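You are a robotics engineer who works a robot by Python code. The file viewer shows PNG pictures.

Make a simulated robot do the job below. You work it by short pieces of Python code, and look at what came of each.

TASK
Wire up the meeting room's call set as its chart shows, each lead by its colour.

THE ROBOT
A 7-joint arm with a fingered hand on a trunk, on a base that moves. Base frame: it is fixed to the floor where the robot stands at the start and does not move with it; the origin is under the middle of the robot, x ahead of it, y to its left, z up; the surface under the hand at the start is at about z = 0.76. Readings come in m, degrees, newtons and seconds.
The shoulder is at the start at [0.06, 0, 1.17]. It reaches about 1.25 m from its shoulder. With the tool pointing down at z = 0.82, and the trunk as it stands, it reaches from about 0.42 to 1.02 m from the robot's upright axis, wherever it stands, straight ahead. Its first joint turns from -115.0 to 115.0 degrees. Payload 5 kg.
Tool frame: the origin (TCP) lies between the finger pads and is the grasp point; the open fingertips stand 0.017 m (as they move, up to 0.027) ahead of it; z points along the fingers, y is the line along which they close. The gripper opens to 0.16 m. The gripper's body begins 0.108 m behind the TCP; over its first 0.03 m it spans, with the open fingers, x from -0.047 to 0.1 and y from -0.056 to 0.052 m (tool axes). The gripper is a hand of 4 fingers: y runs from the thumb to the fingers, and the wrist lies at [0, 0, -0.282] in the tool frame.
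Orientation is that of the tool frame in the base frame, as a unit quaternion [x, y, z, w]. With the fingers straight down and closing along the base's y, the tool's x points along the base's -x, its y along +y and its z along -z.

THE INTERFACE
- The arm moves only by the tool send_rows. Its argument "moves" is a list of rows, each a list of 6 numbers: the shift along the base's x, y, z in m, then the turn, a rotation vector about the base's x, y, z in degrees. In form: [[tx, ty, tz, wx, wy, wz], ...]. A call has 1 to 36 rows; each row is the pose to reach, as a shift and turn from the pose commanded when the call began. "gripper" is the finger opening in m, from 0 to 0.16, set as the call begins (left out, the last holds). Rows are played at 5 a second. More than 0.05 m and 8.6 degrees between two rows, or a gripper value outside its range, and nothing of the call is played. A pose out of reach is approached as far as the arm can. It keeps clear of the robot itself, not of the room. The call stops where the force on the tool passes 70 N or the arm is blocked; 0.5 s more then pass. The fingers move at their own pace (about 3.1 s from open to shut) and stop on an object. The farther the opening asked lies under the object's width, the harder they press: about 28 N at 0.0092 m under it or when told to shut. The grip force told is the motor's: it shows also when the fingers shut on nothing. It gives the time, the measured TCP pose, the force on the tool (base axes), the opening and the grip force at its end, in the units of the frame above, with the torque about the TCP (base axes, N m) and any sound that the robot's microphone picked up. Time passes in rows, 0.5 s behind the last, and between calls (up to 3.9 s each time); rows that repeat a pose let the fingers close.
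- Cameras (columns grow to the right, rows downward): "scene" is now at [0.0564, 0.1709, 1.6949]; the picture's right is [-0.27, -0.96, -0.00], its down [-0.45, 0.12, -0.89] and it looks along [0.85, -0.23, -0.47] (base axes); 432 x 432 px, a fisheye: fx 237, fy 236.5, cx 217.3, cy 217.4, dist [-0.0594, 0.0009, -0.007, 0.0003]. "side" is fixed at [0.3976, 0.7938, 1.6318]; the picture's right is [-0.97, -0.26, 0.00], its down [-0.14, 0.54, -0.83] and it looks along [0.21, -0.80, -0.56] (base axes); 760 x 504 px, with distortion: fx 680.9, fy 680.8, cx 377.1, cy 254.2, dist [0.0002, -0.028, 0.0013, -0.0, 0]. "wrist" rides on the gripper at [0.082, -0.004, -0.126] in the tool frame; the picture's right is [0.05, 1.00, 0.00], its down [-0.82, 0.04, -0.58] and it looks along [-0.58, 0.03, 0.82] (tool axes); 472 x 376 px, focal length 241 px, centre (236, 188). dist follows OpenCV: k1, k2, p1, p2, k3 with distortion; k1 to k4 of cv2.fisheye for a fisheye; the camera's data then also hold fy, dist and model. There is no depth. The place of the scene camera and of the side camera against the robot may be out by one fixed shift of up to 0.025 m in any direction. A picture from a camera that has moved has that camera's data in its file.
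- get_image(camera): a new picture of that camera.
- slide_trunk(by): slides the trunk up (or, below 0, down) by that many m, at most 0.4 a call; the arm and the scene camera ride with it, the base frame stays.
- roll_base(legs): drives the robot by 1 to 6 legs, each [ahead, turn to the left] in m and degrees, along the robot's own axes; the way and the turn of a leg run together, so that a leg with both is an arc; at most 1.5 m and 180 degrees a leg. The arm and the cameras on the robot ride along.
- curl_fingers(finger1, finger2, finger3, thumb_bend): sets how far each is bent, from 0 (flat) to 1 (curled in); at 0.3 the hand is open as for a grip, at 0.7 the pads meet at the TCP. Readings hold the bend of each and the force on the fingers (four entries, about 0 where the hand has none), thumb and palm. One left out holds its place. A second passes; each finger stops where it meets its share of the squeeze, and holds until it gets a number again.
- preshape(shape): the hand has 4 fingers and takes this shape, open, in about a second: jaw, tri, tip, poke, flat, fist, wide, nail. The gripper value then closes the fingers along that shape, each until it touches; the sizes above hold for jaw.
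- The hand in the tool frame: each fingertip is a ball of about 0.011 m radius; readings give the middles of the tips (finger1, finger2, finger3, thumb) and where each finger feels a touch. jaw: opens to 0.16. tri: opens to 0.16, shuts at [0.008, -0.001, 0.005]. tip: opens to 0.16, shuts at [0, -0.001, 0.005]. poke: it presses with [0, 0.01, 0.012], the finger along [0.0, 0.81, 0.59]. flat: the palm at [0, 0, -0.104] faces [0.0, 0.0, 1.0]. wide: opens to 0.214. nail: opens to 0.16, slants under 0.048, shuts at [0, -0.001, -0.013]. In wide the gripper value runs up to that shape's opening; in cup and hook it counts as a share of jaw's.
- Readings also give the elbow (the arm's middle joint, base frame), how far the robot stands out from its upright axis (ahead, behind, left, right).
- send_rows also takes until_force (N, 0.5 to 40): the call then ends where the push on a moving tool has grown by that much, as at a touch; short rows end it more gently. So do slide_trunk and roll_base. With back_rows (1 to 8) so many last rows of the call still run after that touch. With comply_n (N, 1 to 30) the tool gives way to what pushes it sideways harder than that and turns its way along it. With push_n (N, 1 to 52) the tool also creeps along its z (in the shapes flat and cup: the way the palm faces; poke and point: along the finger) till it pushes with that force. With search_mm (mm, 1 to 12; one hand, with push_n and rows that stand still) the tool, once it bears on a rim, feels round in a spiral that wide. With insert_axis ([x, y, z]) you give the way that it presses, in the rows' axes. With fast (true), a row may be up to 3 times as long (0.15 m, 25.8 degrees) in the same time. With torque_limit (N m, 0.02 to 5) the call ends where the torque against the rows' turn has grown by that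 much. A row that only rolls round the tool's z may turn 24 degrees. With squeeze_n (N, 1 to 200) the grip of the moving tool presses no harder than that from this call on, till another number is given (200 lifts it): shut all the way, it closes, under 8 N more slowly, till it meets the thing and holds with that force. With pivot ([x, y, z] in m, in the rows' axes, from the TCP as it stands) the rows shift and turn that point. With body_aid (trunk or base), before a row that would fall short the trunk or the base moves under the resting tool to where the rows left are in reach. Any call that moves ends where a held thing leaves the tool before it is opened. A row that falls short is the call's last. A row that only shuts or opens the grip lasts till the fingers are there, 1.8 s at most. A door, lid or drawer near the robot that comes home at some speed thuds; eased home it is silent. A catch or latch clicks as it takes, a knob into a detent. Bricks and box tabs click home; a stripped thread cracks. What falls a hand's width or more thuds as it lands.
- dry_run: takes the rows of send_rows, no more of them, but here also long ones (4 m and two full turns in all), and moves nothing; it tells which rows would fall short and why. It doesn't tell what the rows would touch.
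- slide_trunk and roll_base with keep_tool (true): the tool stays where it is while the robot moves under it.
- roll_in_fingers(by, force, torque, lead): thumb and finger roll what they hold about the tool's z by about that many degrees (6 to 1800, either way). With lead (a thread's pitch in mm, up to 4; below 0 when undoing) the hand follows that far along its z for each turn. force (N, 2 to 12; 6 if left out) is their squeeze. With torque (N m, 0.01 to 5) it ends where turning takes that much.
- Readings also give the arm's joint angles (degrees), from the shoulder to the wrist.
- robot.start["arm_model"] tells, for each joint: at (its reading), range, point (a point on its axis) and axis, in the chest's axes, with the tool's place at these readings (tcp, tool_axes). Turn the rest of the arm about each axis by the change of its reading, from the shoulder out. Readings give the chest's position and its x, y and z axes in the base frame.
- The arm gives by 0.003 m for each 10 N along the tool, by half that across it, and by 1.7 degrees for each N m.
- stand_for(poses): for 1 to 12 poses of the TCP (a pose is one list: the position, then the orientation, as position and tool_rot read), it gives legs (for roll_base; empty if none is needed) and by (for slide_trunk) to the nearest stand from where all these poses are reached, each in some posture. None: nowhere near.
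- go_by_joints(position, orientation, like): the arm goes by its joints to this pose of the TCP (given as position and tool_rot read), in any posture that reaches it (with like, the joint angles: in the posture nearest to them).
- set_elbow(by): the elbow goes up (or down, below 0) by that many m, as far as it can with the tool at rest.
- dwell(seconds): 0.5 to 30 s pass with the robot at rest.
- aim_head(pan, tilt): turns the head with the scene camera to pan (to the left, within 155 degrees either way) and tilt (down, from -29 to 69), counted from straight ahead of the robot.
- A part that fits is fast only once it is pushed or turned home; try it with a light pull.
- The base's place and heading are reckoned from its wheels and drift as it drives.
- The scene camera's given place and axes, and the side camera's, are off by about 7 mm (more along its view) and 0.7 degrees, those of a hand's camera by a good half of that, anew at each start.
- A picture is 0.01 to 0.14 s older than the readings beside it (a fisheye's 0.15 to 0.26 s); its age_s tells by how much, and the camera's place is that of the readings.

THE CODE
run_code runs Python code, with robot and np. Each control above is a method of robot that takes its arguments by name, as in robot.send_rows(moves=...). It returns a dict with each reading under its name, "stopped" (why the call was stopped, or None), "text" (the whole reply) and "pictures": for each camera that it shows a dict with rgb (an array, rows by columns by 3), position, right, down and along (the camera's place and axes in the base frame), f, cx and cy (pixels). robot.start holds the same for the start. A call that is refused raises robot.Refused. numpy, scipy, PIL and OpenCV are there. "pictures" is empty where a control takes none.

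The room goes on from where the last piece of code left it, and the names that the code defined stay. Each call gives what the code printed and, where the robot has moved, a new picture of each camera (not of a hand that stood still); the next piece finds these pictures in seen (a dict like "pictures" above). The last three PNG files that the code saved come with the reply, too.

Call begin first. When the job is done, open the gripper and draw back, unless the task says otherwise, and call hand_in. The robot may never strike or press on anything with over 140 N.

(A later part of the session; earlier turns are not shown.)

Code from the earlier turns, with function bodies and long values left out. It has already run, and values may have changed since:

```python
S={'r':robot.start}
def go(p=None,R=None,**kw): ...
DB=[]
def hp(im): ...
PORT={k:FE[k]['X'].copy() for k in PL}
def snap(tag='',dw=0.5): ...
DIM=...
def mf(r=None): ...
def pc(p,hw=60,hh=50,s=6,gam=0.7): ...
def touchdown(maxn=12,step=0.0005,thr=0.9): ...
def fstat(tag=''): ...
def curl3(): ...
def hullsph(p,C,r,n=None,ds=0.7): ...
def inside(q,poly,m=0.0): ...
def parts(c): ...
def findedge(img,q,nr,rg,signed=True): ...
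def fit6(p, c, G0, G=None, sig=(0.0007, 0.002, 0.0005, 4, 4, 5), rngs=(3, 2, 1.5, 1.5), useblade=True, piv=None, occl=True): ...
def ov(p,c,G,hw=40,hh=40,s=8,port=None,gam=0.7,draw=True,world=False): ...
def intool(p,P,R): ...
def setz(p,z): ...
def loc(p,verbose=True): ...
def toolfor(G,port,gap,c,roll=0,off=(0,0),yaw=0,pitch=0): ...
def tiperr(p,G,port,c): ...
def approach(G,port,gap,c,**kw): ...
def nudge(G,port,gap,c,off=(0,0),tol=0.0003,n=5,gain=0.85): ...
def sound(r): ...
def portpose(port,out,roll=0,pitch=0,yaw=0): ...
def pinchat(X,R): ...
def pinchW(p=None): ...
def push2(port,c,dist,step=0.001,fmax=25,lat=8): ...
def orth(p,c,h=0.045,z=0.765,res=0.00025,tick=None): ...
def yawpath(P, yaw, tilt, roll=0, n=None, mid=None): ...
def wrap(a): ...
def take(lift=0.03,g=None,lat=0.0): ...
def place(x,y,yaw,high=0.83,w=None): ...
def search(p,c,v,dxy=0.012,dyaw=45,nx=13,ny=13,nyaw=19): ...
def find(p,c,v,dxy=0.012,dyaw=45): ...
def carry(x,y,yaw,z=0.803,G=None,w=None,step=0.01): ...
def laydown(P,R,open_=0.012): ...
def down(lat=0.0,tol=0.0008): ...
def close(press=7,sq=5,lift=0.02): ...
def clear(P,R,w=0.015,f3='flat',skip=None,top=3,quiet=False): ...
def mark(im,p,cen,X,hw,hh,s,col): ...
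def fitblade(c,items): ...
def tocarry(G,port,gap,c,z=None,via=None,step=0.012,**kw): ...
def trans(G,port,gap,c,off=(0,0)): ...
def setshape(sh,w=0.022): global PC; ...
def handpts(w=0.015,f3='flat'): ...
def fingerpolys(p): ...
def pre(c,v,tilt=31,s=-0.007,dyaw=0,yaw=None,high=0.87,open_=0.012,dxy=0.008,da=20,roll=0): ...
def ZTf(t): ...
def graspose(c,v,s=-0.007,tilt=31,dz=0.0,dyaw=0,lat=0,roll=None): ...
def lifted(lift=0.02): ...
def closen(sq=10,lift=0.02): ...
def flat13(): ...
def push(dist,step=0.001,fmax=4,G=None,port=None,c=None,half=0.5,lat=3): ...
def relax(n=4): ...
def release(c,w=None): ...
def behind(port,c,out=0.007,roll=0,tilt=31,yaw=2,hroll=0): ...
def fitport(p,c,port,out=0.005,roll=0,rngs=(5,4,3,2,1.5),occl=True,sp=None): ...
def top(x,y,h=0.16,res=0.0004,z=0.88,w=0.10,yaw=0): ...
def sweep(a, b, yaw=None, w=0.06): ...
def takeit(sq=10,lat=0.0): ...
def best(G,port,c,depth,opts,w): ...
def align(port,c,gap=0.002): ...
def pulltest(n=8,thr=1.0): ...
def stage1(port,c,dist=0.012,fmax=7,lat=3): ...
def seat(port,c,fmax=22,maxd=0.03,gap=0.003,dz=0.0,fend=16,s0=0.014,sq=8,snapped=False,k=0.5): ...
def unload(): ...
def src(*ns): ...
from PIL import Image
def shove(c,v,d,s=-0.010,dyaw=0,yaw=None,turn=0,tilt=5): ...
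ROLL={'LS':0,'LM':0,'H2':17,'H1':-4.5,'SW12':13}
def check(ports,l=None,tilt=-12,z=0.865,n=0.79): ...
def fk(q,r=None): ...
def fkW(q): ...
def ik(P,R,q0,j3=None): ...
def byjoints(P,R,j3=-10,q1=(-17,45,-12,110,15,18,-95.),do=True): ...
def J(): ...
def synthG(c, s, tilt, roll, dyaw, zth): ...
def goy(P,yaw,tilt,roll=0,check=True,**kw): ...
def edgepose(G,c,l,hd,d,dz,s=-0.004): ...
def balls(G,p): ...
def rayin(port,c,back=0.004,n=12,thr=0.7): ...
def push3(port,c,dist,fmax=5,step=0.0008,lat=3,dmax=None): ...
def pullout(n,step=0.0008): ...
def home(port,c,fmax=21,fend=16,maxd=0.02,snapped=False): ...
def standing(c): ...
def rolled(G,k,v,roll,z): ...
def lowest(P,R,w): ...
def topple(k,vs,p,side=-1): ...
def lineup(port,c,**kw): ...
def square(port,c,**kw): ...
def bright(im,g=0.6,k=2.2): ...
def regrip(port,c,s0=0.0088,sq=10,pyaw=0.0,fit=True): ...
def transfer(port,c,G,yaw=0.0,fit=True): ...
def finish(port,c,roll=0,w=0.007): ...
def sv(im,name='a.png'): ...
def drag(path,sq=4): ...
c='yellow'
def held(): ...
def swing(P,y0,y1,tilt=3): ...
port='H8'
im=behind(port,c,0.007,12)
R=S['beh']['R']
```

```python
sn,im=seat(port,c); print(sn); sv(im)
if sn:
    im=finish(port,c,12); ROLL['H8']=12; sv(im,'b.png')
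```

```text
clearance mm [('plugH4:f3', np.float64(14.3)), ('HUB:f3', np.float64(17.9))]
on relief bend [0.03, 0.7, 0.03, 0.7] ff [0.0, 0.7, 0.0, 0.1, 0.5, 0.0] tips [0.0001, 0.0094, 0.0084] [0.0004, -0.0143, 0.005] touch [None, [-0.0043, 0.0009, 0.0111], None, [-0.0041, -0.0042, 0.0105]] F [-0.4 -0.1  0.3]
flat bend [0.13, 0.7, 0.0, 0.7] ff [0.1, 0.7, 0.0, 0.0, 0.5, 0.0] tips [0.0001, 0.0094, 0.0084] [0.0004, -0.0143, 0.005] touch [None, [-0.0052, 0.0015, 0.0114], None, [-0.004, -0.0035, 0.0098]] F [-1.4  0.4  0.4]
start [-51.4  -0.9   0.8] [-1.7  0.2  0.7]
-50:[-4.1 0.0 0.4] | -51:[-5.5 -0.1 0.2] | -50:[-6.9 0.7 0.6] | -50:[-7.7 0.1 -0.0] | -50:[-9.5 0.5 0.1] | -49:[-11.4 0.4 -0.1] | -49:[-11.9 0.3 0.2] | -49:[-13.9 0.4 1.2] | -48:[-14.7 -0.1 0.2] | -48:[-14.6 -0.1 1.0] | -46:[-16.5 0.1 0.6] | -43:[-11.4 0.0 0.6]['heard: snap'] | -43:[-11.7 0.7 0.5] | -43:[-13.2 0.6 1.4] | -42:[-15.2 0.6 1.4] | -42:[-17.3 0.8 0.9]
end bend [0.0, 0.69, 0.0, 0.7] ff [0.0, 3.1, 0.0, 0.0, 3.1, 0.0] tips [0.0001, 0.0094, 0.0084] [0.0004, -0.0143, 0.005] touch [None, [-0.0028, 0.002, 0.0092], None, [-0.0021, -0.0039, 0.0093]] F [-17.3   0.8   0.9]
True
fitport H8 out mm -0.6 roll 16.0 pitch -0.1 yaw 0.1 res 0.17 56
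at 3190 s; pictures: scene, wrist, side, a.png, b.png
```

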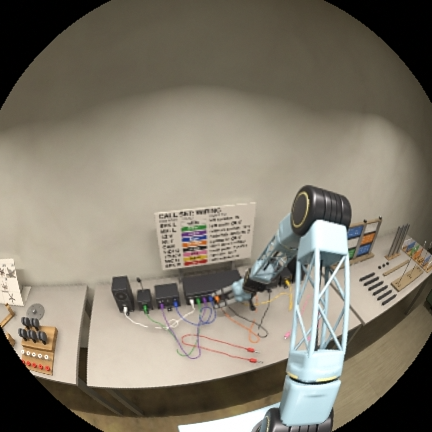

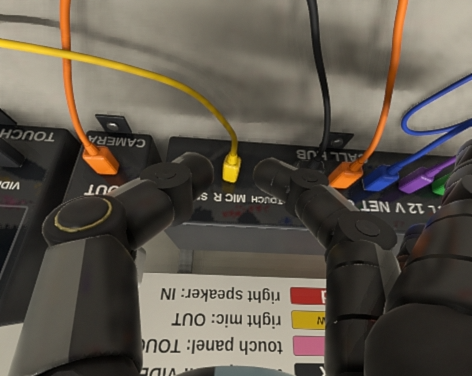

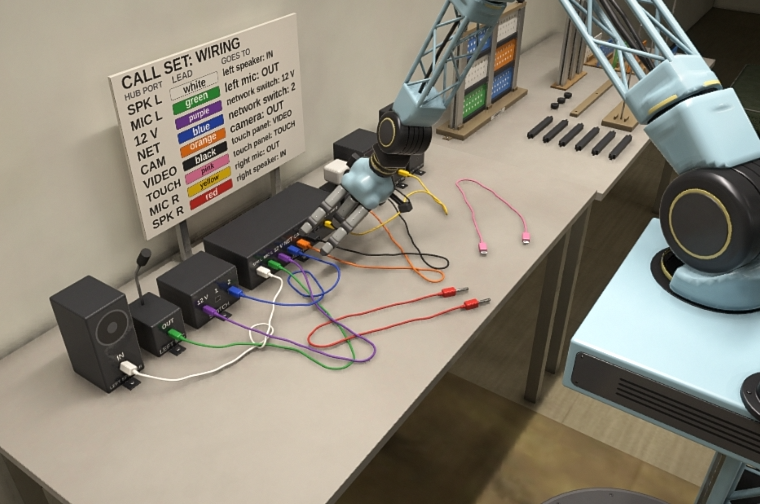

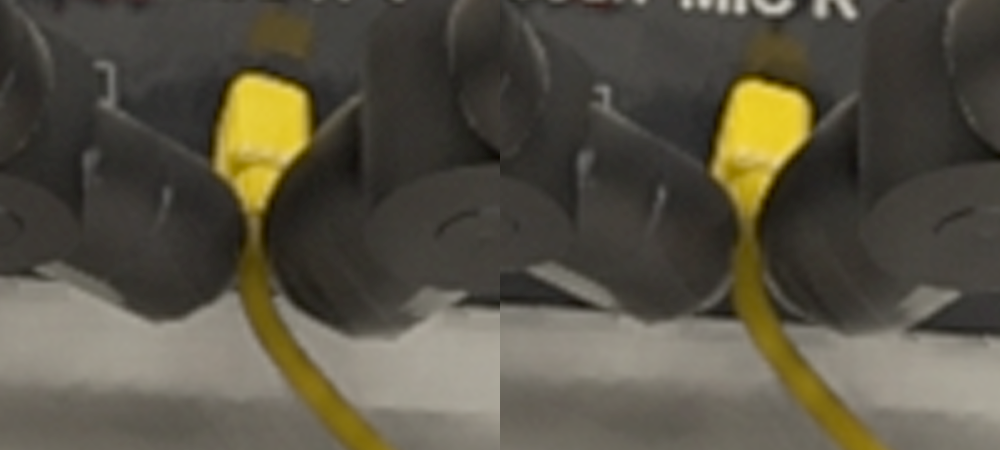

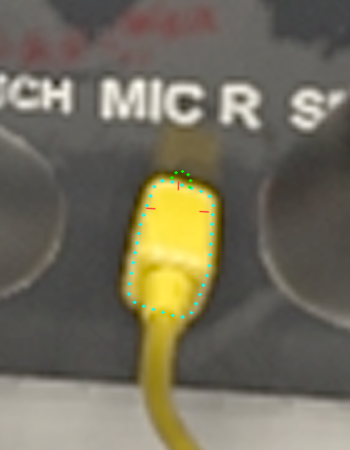

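```python
ROLL['H8']=15
go(S['cmd'][0]+[-0.05,0,0.05],step=0.015,quiet=True)
p,im=top(0.56,-0.36,h=0.26,res=0.0007,z=1.02,w=0.14); sv(im,'a.png'); J()
vB,e,n=find(p,'pink',(0.535,-0.2925,112)); print(vB,e,n)
```

```text
joints [35.8, 26.4, -0.4, 108.9, 0.2, 44.4, -126.3]
[  0.5352  -0.294  123.1299] 0.16805895896681441 81
at 3194 s; pictures: scene, wrist, side, a.png
```

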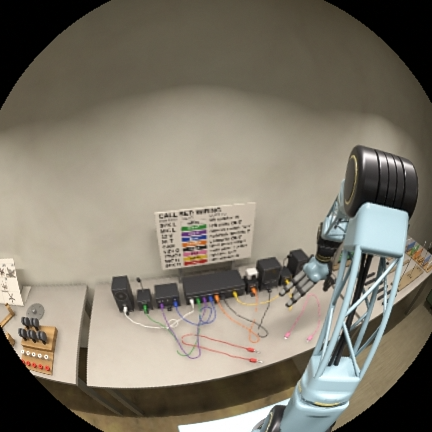

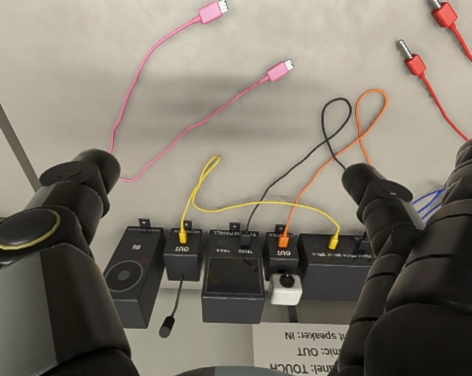

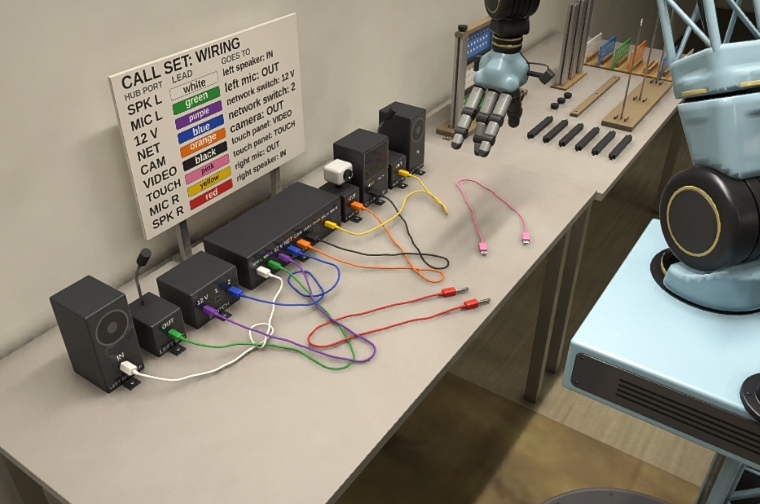

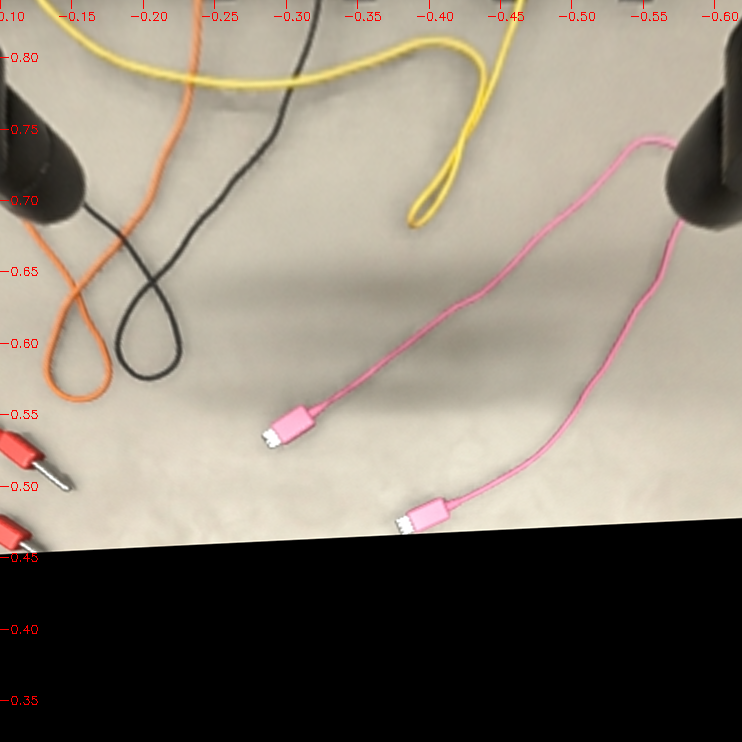

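```python
c='pink'
vA,e,n=find(p,'pink',(0.473,-0.388,112)); print(vA,e,n)
go(np.array([0.50,-0.41,0.90]),step=0.015,quiet=True); setshape('nail',0.0275)
goy((0.49,-0.41,0.88),-244,2,0,quiet=True); J()
im=pre(c,vA,tilt=12,s=-0.0025,open_=0.011,roll=3.2,dyaw=4,yaw=-244); sv(im,'a.png'); J()
d=S['pre']; P,R=graspose(c,d['v'],d['s'],d['tilt'],0,d['dyaw']); print([ (P+R.apply(t)).round(4) for t in d['p']['tips']])
```

```text
[  0.4743  -0.3873 112.9391] 0.23325640484284116 74
joints [3.1, 53.6, -55.4, 112.6, 59.8, 51.5, 61.7]
pre [   0.4712   -0.386  -246.2272] 0.1 80 w 0.0276
clearance mm [('relTPV:th', np.float64(260.4)), ('relRM:th', np.float64(263.8))]
joints [8.5, 64.4, -50.1, 104.2, 57.5, 57.4, 65.2]
[array([ 0.3843, -0.4935,  0.7765]), array([ 0.4599, -0.4191,  0.7732]), array([ 0.3599, -0.4394,  0.7855]), array([ 0.5055, -0.3956,  0.7726])]
at 3212 s; pictures: scene, wrist, side, a.png
```

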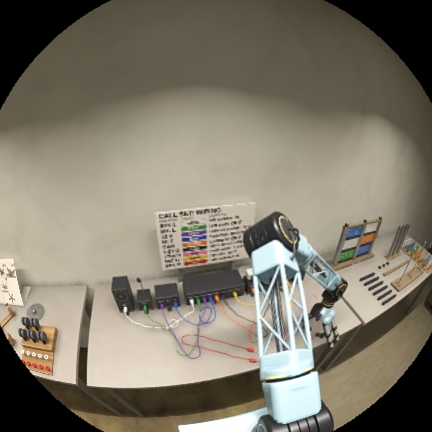

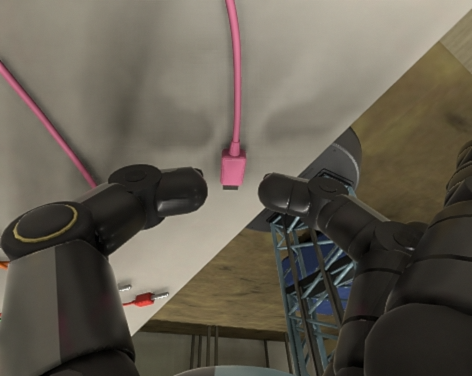

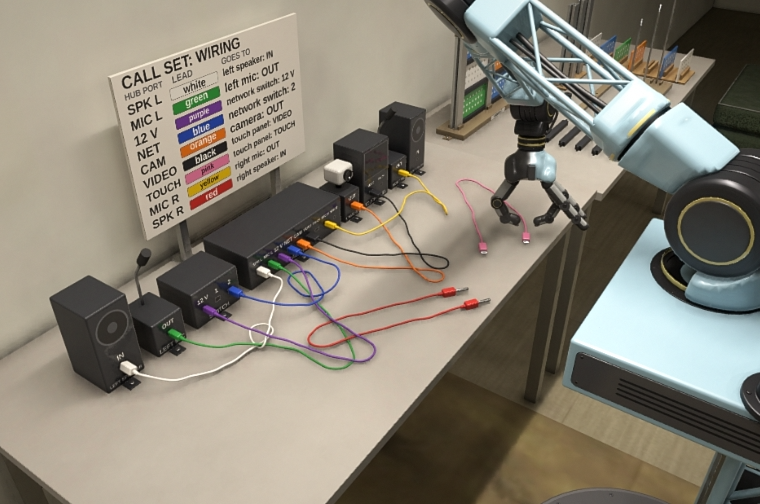

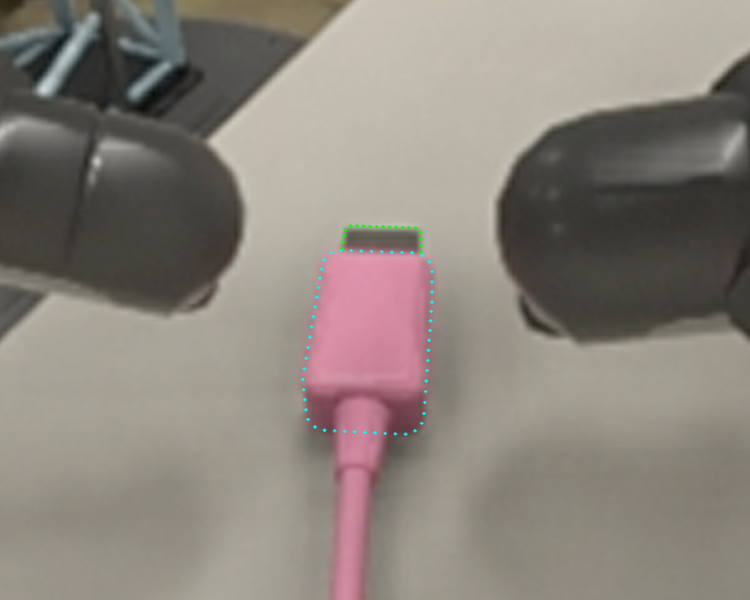

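```python
im=takeit(10); sv(im); J()
if S['hold']['held']: best(S['hold']['G'],'TPT',c,0.005,[(0,0,0),(2,0,0),(3,0,2),(4,0,2),(3,0,4)],DIM[c][1]-0.002)
```

```text
touchdown 2 [ 0.4799 -0.4077  0.7604] [0.13 0.26 0.96] [0.0, 0.1, 0.0, 0.1, 0.5, 0.0] [None, None, None, [0.008, -0.0246, -0.0022]]
down [   0.4714   -0.3864 -245.8814] 0.11 76 s -2.5 lat 0.2 h 7.3
closed bend [0.26, 0.73, 0.22, 0.57] ff [0.0, 8.0, 0.0, 0.0, 7.8, 0.0] tips [-0.0002, 0.0143, -0.012] [0.0, -0.0201, -0.015] touch [None, [0.0004, 0.0072, -0.0122], None, [-0.0003, -0.0101, -0.0113]] F [ 0.3 -0.  -0.1]
lift bend [0.27, 0.73, 0.22, 0.57] ff [0.0, 8.0, 0.0, 0.1, 7.8, 0.0] tips [-0.0002, 0.0143, -0.012] [0.0, -0.0201, -0.015] touch [None, [0.0004, 0.0067, -0.0119], None, [0.0001, -0.0096, -0.0122]] F [0.8 0.1 0.5]
fit6 d(mm) [-0.03 -0.55  1.22] rot(r,p,y) [1.5 1.9 1.5] res 0.12 n 53 30
balls from rear centre (mm) [ 2.2 15.1  5.5] [  3.  -19.4   7.5] hand vs plug ytr [ 2.5 14.   1.4]
flat bend [0.01, 0.73, 0.03, 0.57] ff [0.0, 7.9, 0.1, 0.0, 7.9, 0.1] tips [-0.0002, 0.0143, -0.012] [0.0, -0.0201, -0.015] touch [None, [0.0003, 0.0072, -0.0122], None, [-0.0006, -0.0099, -0.012]] F [ 0.   0.1 -0.2]
joints [8.5, 64.3, -49.6, 104.9, 57.5, 56.6, 63.6]
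(0, 0, 0) clearance mm [('CAM:f3', np.float64(-6.0)), ('plugTPV:f2', np.float64(-4.6))]
(2, 0, 0) clearance mm [('plugTPV:f2', np.float64(-3.4)), ('CAM:f3', np.float64(-1.6))]
(3, 0, 2) clearance mm [('plugTPV:f2', np.float64(-1.9)), ('CAM:f3', np.float64(0.6))]
(4, 0, 2) clearance mm [('plugTPV:f2', np.float64(-1.4)), ('relTPV:f2', np.float64(2.7))]
(3, 0, 4) clearance mm [('plugTPV:f2', np.float64(-0.9)), ('CAM:f3', np.float64(0.5))]
at 3231 s; pictures: scene, wrist, side, a.png
```

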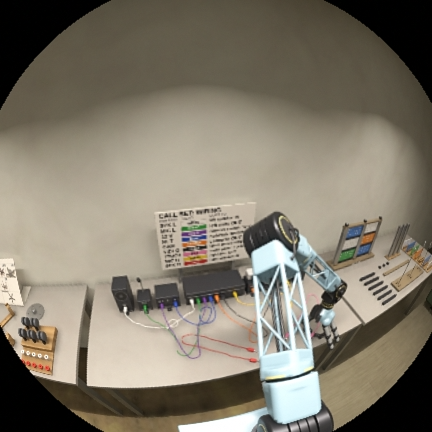

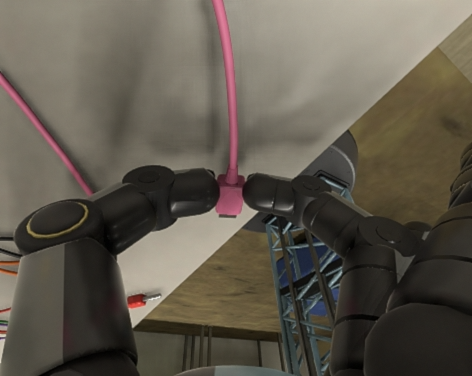

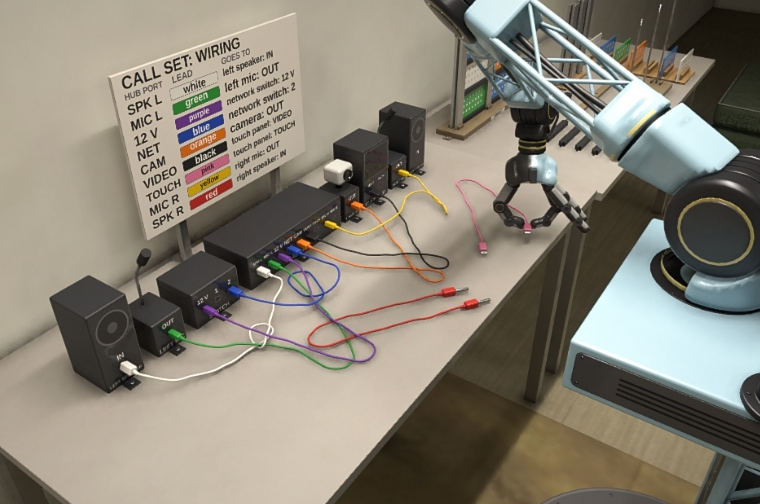

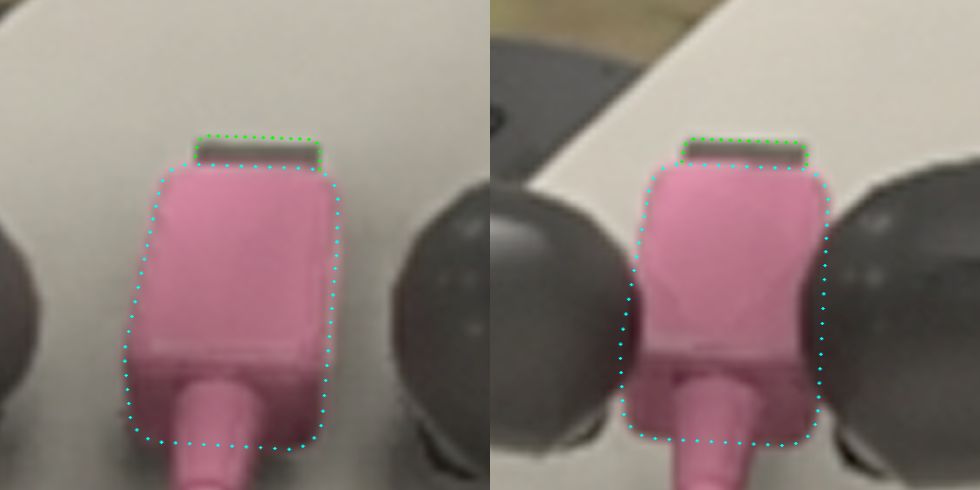

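```python
swing((0.60,-0.47,0.96),S['yaw'],0); fstat()
p=snap('hold'); G=fit6(p,c,S['hold']['G'],sig=(0.001,0.002,0.001,5,8,5)); balls(G,p); sv(ov(p,c,G,35,35,7))
```

```text
joints [15.5, 45.1, -35.9, 93.7, 28.0, 50.5, -29.6]
joints [40.7, 38.7, -1.8, 95.8, 5.0, 43.1, -135.6]
 bend [0.01, 0.73, 0.03, 0.57] ff [0.0, 7.8, 0.0, 0.1, 7.7, 0.0] tips [-0.0002, 0.0143, -0.012] [0.0, -0.0201, -0.015] touch [None, [-0.0001, 0.0073, -0.0124], None, [-0.0003, -0.0101, -0.0118]] F [ 0.3  0.  -1. ]
fit6 d(mm) [ 1.01 -0.01 -1.11] rot(r,p,y) [ 0.7 -2.   0. ] res 0.15 n 53 31
balls from rear centre (mm) [ 1.2 15.1  6.5] [  2.1 -19.3   8.9] hand vs plug ytr [ 2.5 12.   0.8]
at 3248 s; pictures: scene, wrist, side, a.png
```

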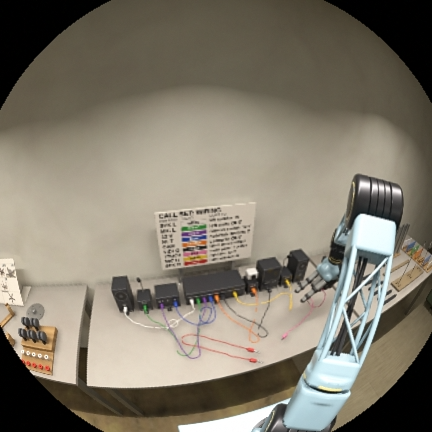

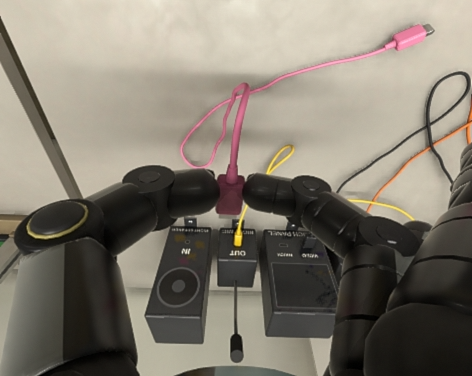

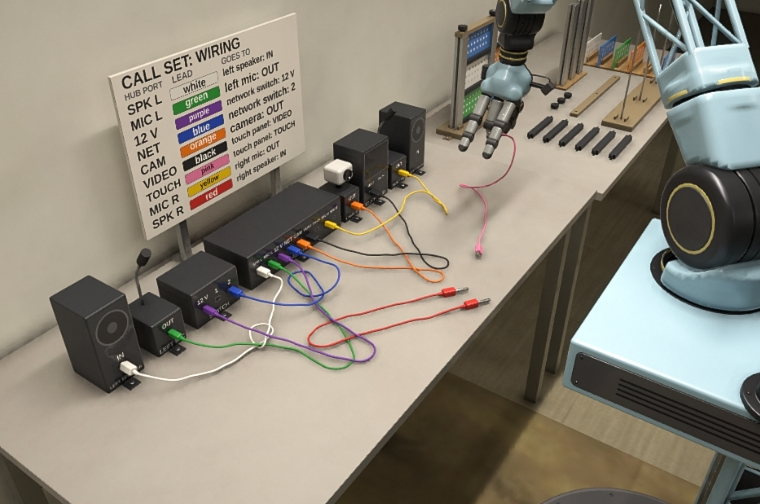

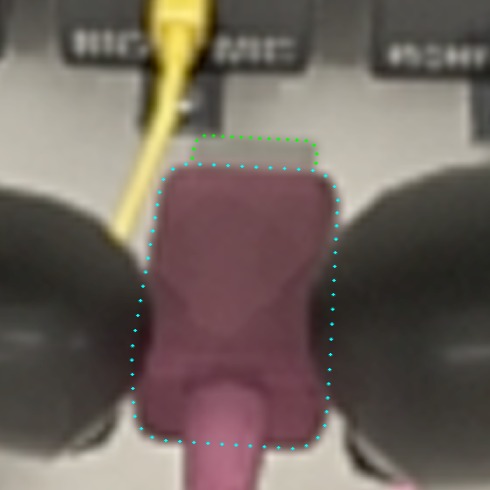

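```python
port='TPT'
pa=DB[-1]
goy((0.72,-0.385,0.87),5,12,4,step=0.01,astep=3,hold=1,quiet=True); assert held()
p=snap('x'); loc(p)
sv(np.hstack([orth(p,(0.78,-0.37),0.11,res=0.0004)]),'a.png')
im=robot.get_image(camera='side')['pictures']['side']['rgb']; sv(np.array(Image.fromarray(im[130:270,320:480]).resize((960,840),Image.BICUBIC)),'b.png')
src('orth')
```

```text
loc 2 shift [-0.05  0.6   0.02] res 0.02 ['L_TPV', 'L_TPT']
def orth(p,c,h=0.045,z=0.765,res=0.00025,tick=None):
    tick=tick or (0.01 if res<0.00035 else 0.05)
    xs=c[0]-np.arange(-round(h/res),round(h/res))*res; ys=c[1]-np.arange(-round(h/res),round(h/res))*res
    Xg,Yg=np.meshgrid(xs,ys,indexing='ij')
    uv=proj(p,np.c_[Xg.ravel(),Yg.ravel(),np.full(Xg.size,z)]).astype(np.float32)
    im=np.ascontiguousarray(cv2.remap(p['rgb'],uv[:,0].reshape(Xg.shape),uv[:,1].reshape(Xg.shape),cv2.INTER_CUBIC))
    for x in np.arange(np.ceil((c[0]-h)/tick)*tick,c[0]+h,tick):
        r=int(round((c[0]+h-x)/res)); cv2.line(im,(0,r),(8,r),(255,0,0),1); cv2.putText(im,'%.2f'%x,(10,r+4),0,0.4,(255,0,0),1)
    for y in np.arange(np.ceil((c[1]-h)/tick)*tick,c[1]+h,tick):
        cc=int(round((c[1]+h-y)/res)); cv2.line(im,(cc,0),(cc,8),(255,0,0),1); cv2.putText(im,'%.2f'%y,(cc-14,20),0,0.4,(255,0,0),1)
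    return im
at 3253 s; pictures: scene, wrist, side, a.png, b.png
```

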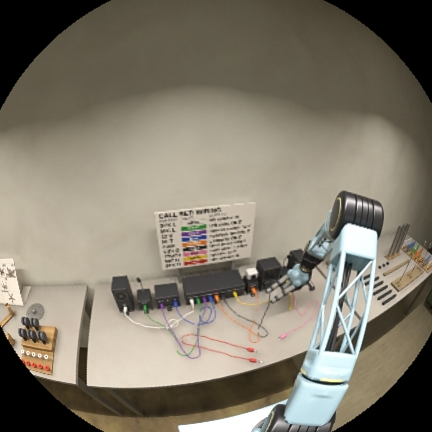

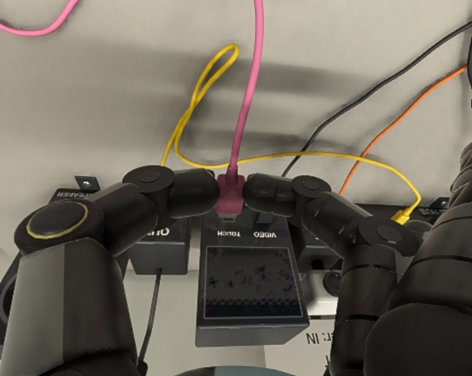

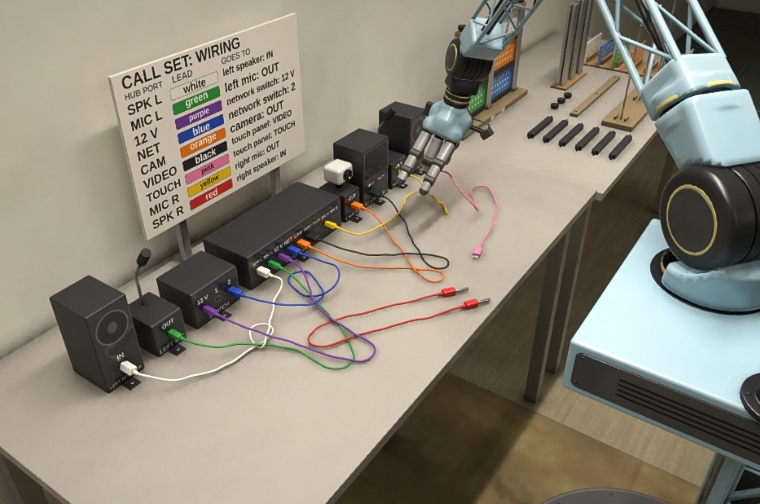

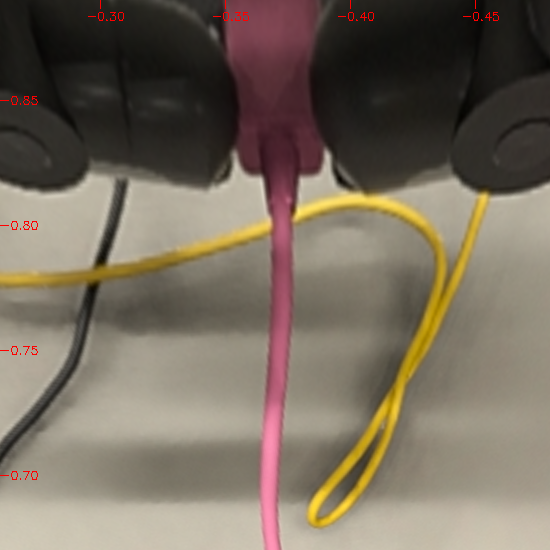

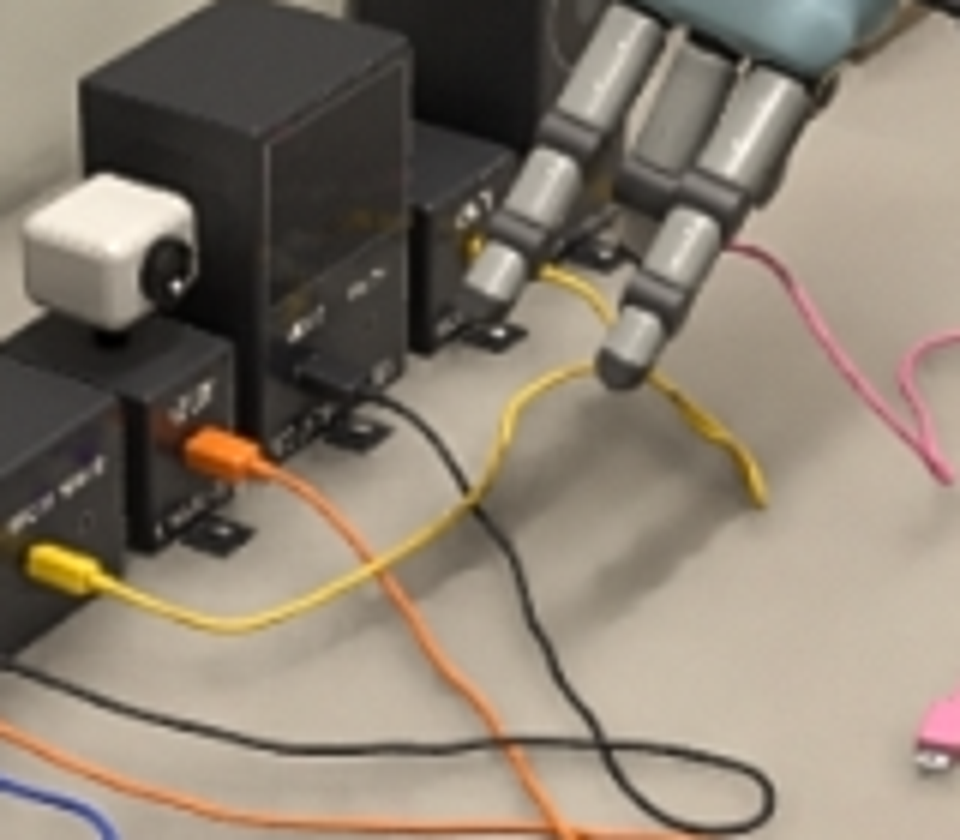

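```python
S['hold']['G']=G
im=lineup(port,c,yaw=3.5,roll=3.5); sv(im)
best(S['hold']['G'],'TPT',c,0.004,[(3.5,0,3.5)],DIM[c][1]-0.005)
```

```text
carried bend [0.01, 0.73, 0.03, 0.57] ff [0.0, 7.9, 0.1, 0.0, 7.8, 0.0] tips [-0.0002, 0.0143, -0.012] [0.0, -0.0201, -0.015] touch [None, [0.0007, 0.0069, -0.0122], None, [-0.0007, -0.0101, -0.0126]] F [ 0.1  1.  -0.2]
loc 5 shift [-0.12  0.72 -0.64] res 0.04 ['L_TPV', 'TPT', 'L_TPT', 'N5_-1', 'N5_1']
fit6 d(mm) [ 0.18 -0.98  0.49] rot(r,p,y) [3.2 1.5 2.3] res 0.22 n 54 25
tip-port mm [-70.67  -2.44  -1.82] ypr [ 4.2 -1.2  4.3]
joints [36.7, 57.0, 7.2, 85.5, 9.6, 30.9, -136.5]
balls from rear centre (mm) [ 2.2 15.5  5.7] [  2.5 -18.9   8.8] hand vs plug ytr [ 1.7 13.5 -0.3]
clearance mm [('plugTPV:f2', np.float64(-1.4)), ('CAM:f3', np.float64(-0.0)), ('CAMhead:f3', np.float64(2.0))]
tip-port mm [-15.47   0.17   0.13] ypr [ 4.2 -1.1  4.3]
tip-port mm [-6.1  -0.33  0.97] ypr [ 4.2 -1.3  4.3]
loc: too few 0
tip-port mm [-0.94 -0.28  0.72] ypr [ 4.3 -1.3  4.3]
loc: too few 1
tip-port mm [-2.59 -0.26 -1.06] ypr [ 4.3 -1.2  4.3]
loc: too few 0
tip-port mm [-1.25 -0.24 -0.27] ypr [ 4.2 -1.3  4.2]
(3.5, 0, 3.5) clearance mm [('plugTPV:f2', np.float64(-0.6)), ('CAM:f3', np.float64(1.0))]
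at 3264 s; pictures: scene, wrist, side, a.png
```

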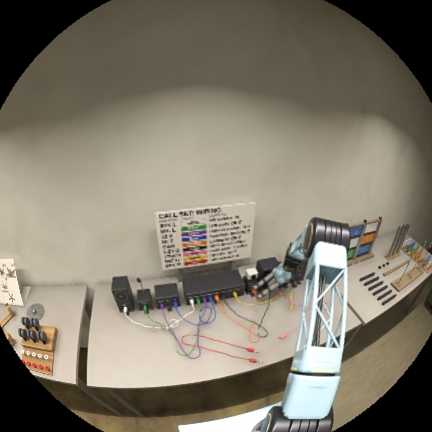

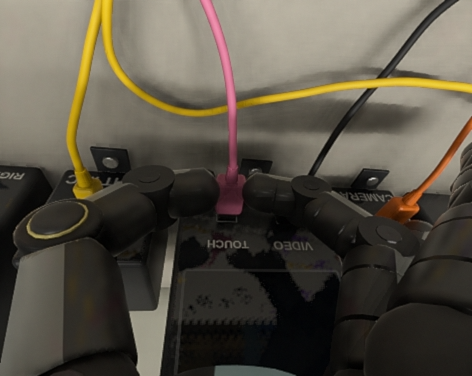

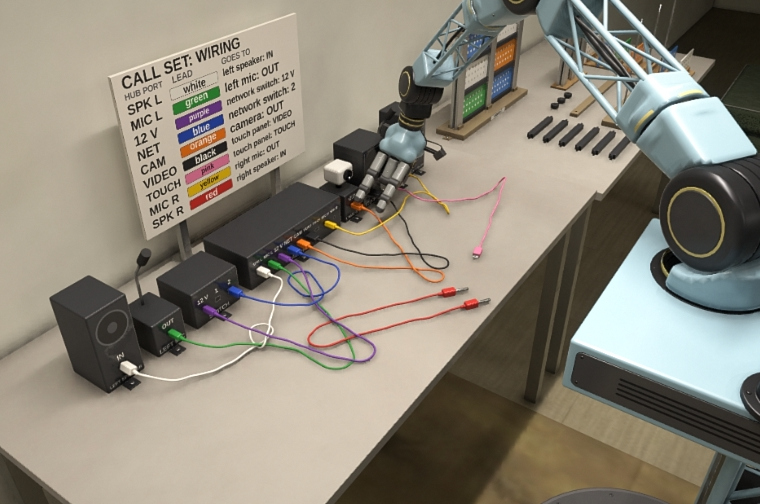

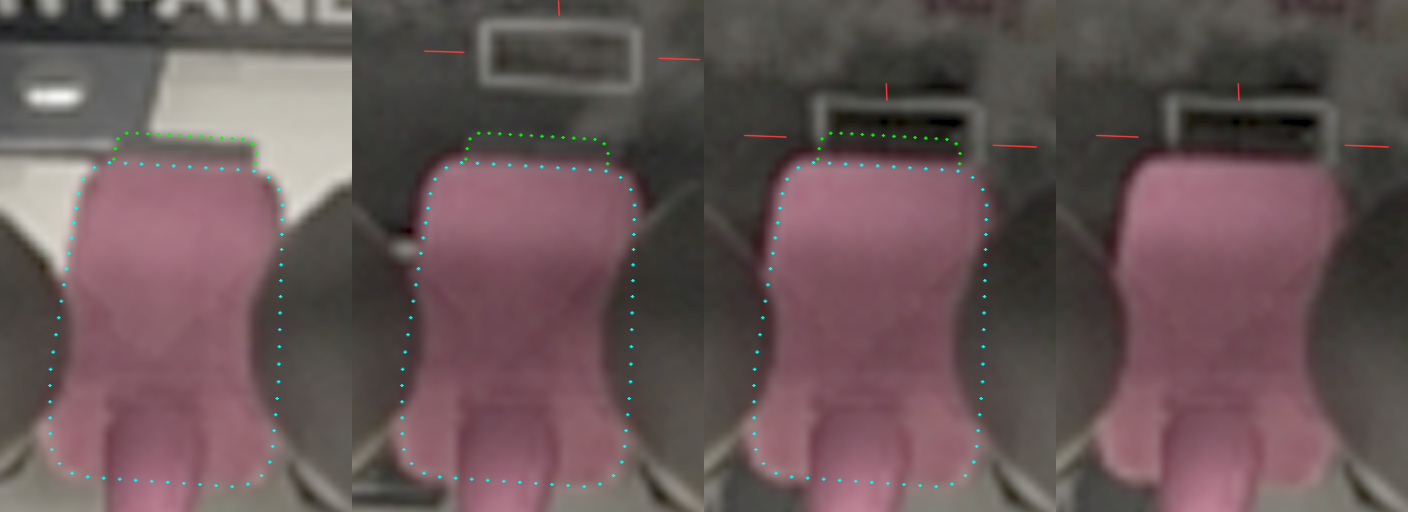

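```python
G=S['hold']['G']
go(S['cmd'][0]+[-0.0005,-0.0007,0.0004],hold=2,quiet=True); p=snap('app'); tiperr(p,G,port,c); fstat()
sv(np.hstack([ov(p,c,G,22,32,12,port=port,draw=d,gam=0.5) for d in(1,0)]))
```

```text
tip-port mm [-2.75  0.17  0.08] ypr [ 4.2 -1.3  4.4]
 bend [0.01, 0.73, 0.03, 0.57] ff [0.0, 7.8, 0.0, 0.0, 7.8, 0.1] tips [-0.0002, 0.0143, -0.012] [0.0, -0.0201, -0.015] touch [None, [-0.0003, 0.0069, -0.0117], None, [-0.0003, -0.0106, -0.0121]] F [-0.1  0.   0.1]
at 3266 s; pictures: scene, wrist, side, a.png
```

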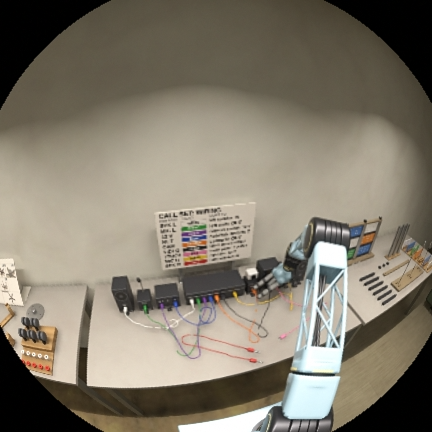

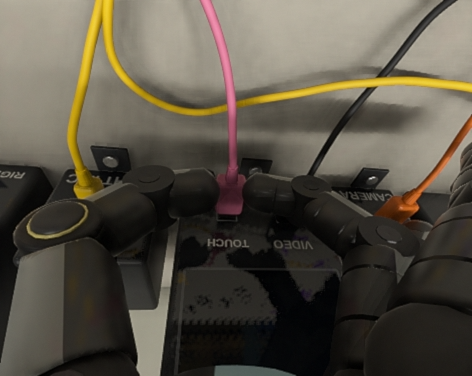

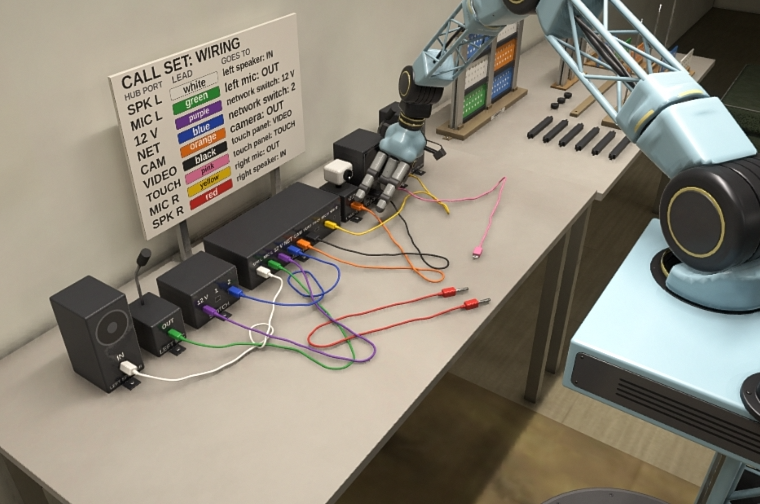

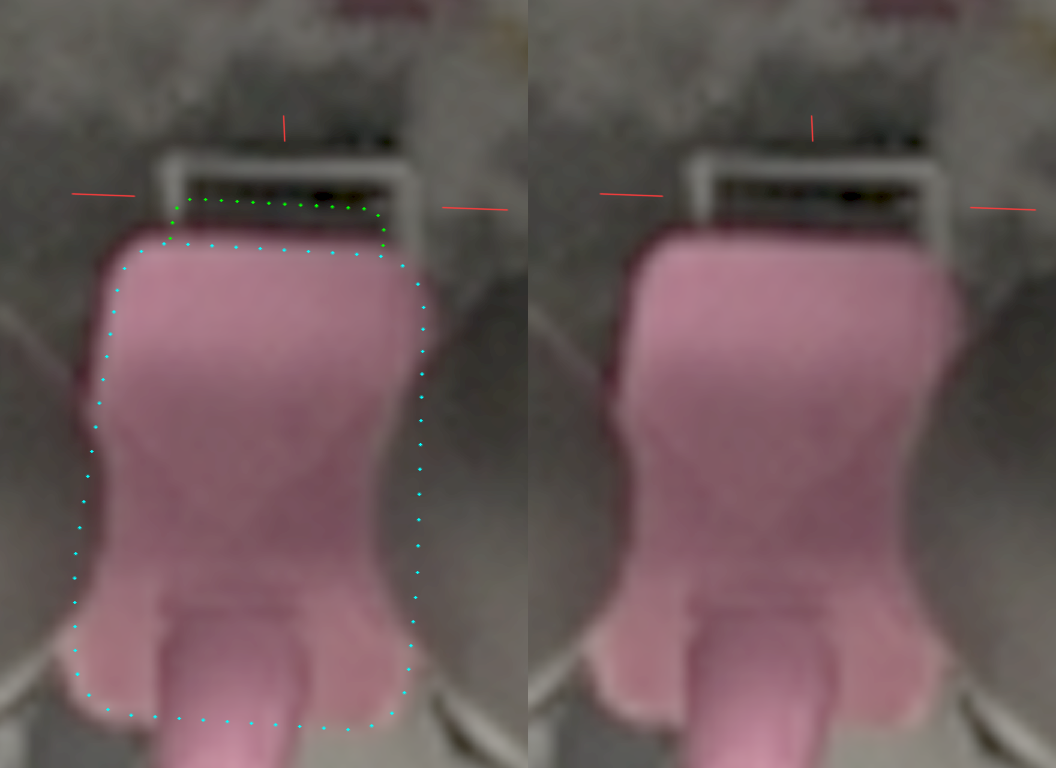

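```python
go(S['cmd'][0]+[0,-0.0002,-0.0003],quiet=True)
e,im=push3(port,c,0.009,fmax=6,dmax=5); sv(im)
```

```text
-2.0:[0.0 -0.4 -0.2] f2 7.7 th 7.8 | -0.5:[0.1 0.1 -0.0] f2 7.8 th 7.8 | 0.9:[0.2 -0.0 -0.5] f2 7.8 th 7.8 | 1.0:[-0.6 -0.2 0.2] f2 7.6 th 7.7 | 1.0:[-0.6 -0.3 -0.3] f2 7.7 th 7.7 | 0.6:[-1.8 -0.1 0.1] f2 7.7 th 7.5 | 4.0:[-3.4 0.1 0.3] f2 7.9 th 7.5 | 4.0:[-3.6 -0.0 0.4] f2 8.0 th 7.6 | 4.1:[-6.2 0.1 1.3] f2 8.2 th 7.6
loc: too few 1
tip-port mm [ 4.1  -0.42  1.35] ypr [ 4.2 -1.2  4.4]
 bend [0.01, 0.73, 0.03, 0.57] ff [0.0, 8.3, 0.0, 0.0, 7.5, 0.0] tips [-0.0002, 0.0143, -0.012] [0.0, -0.0201, -0.015] touch [None, [-0.0002, 0.0077, -0.0123], None, [0.0001, -0.0097, -0.0117]] F [-6.   0.1  1.1]
at 3276 s; pictures: scene, wrist, side, a.png
```

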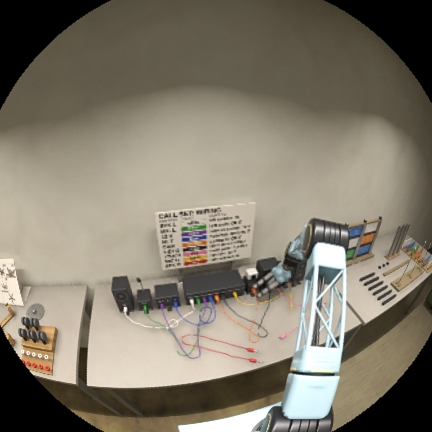

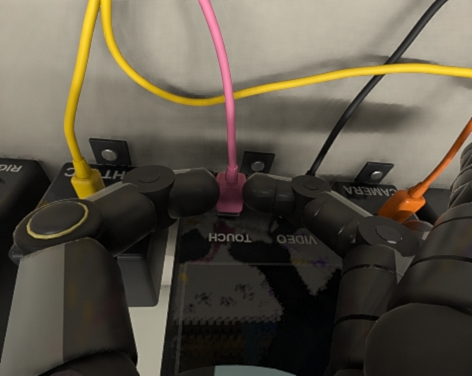

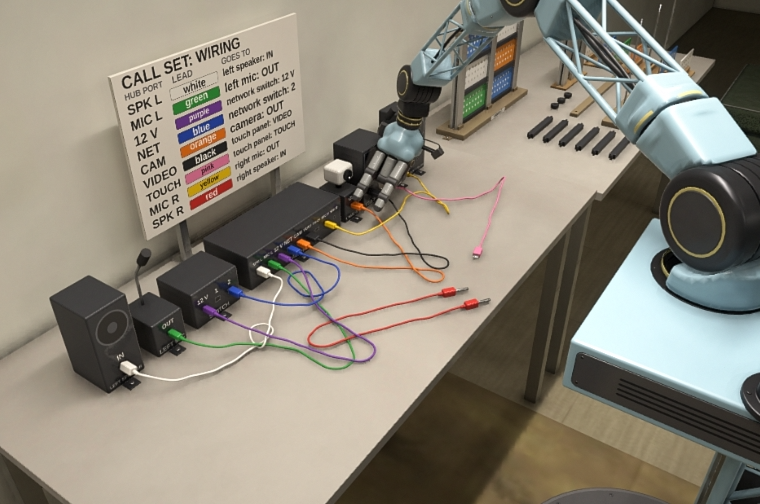

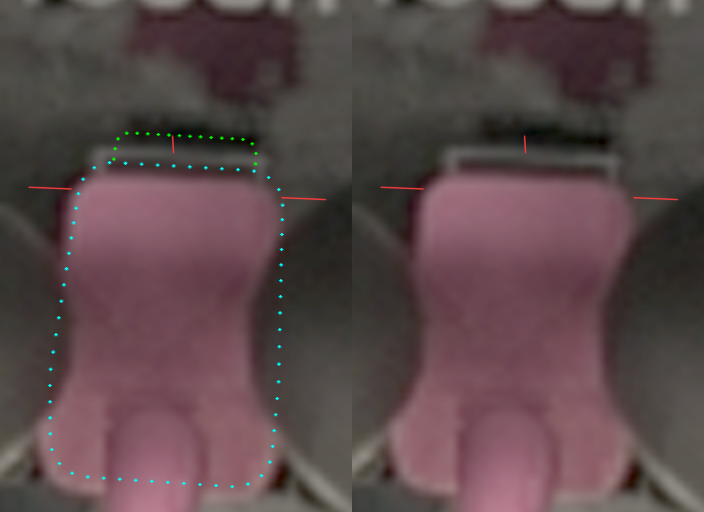

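```python
ok=pulltest(10,0.8); print(ok); fstat()
p=snap('in'); tiperr(p,G,port,c); sv(np.hstack([ov(p,c,G,22,32,10,port=port,draw=d,gam=0.5) for d in(1,0)]))
```

```text
pull [np.float64(-4.9), np.float64(-2.3), np.float64(0.1), np.float64(0.8)]
True
 bend [0.01, 0.73, 0.03, 0.57] ff [0.0, 7.5, 0.0, 0.0, 7.5, 0.1] tips [-0.0002, 0.0143, -0.012] [0.0, -0.0201, -0.015] touch [None, [-0.0004, 0.0071, -0.0112], None, [0.0, -0.0095, -0.0118]] F [ 0.8 -0.3 -0.4]
tip-port mm [ 1.93 -0.31  1.06] ypr [ 4.3 -1.4  4.2]
at 3281 s; pictures: scene, wrist, side, a.png
```

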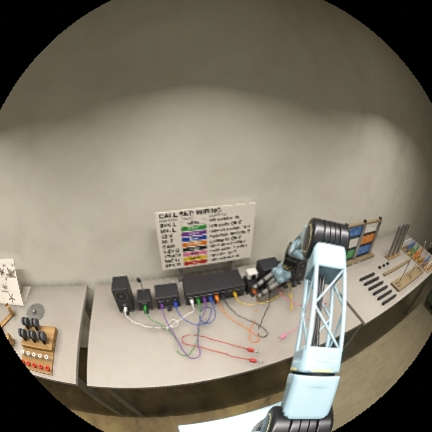

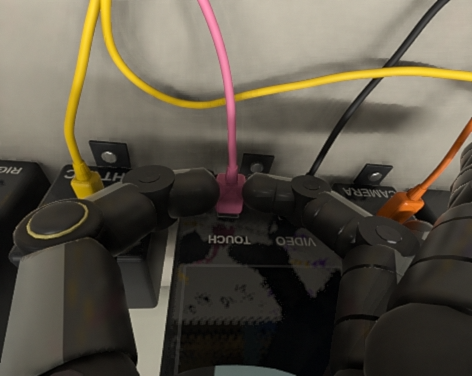

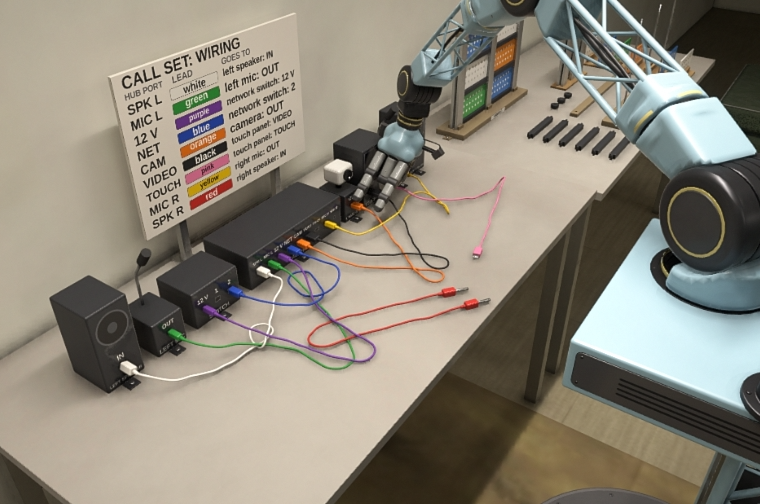

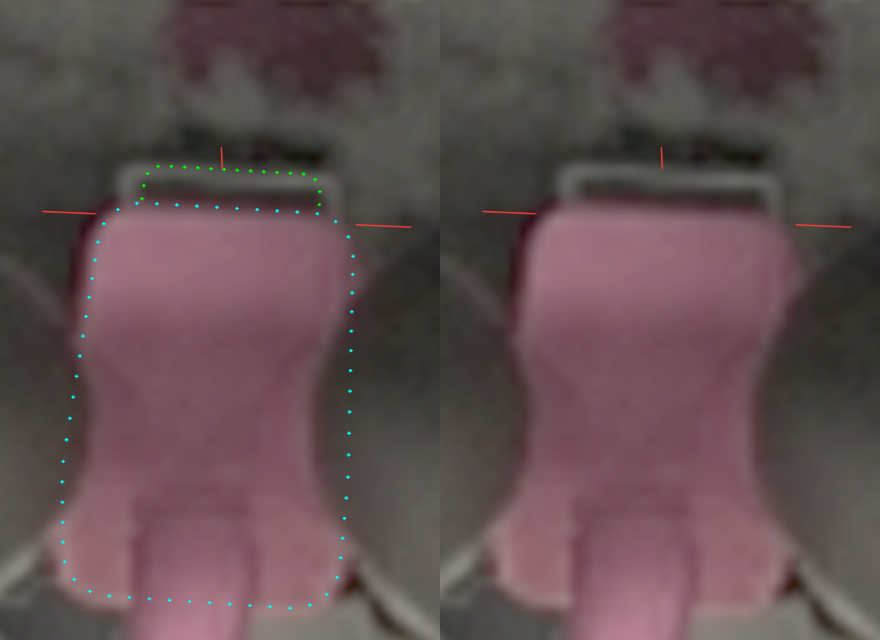

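```python
go(S['cmd'][0]+[0.0014,0,-0.0005],hold=2,quiet=True)
e,im=push3(port,c,0.005,fmax=7.3,dmax=6.5,step=0.0007); sv(im)
```

```text
3.3:[-3.8 -0.1 0.7] f2 7.9 th 7.7 | 3.3:[-5.5 0.0 1.4] f2 8.2 th 7.7 | 4.7:[-6.5 0.1 1.4] f2 8.4 th 7.8 | 5.2:[-6.4 -0.0 0.8] f2 8.3 th 7.8 | 5.4:[-6.7 -0.2 0.9] f2 8.2 th 7.8 | 5.6:[-7.7 -1.1 1.7] f2 8.0 th 8.4
loc: too few 1
tip-port mm [ 5.79 -0.3   2.57] ypr [ 4.3 -1.2  4.3]
 bend [0.01, 0.73, 0.03, 0.57] ff [0.1, 8.0, 0.1, 0.0, 8.2, 0.1] tips [-0.0012, 0.0156, -0.0131] [-0.0001, -0.0201, -0.015] touch [None, [-0.0007, 0.0068, -0.0115], None, [0.0012, -0.0103, -0.012]] F [-7.7 -0.9  1.4]
at 3288 s; pictures: scene, wrist, side, a.png
```

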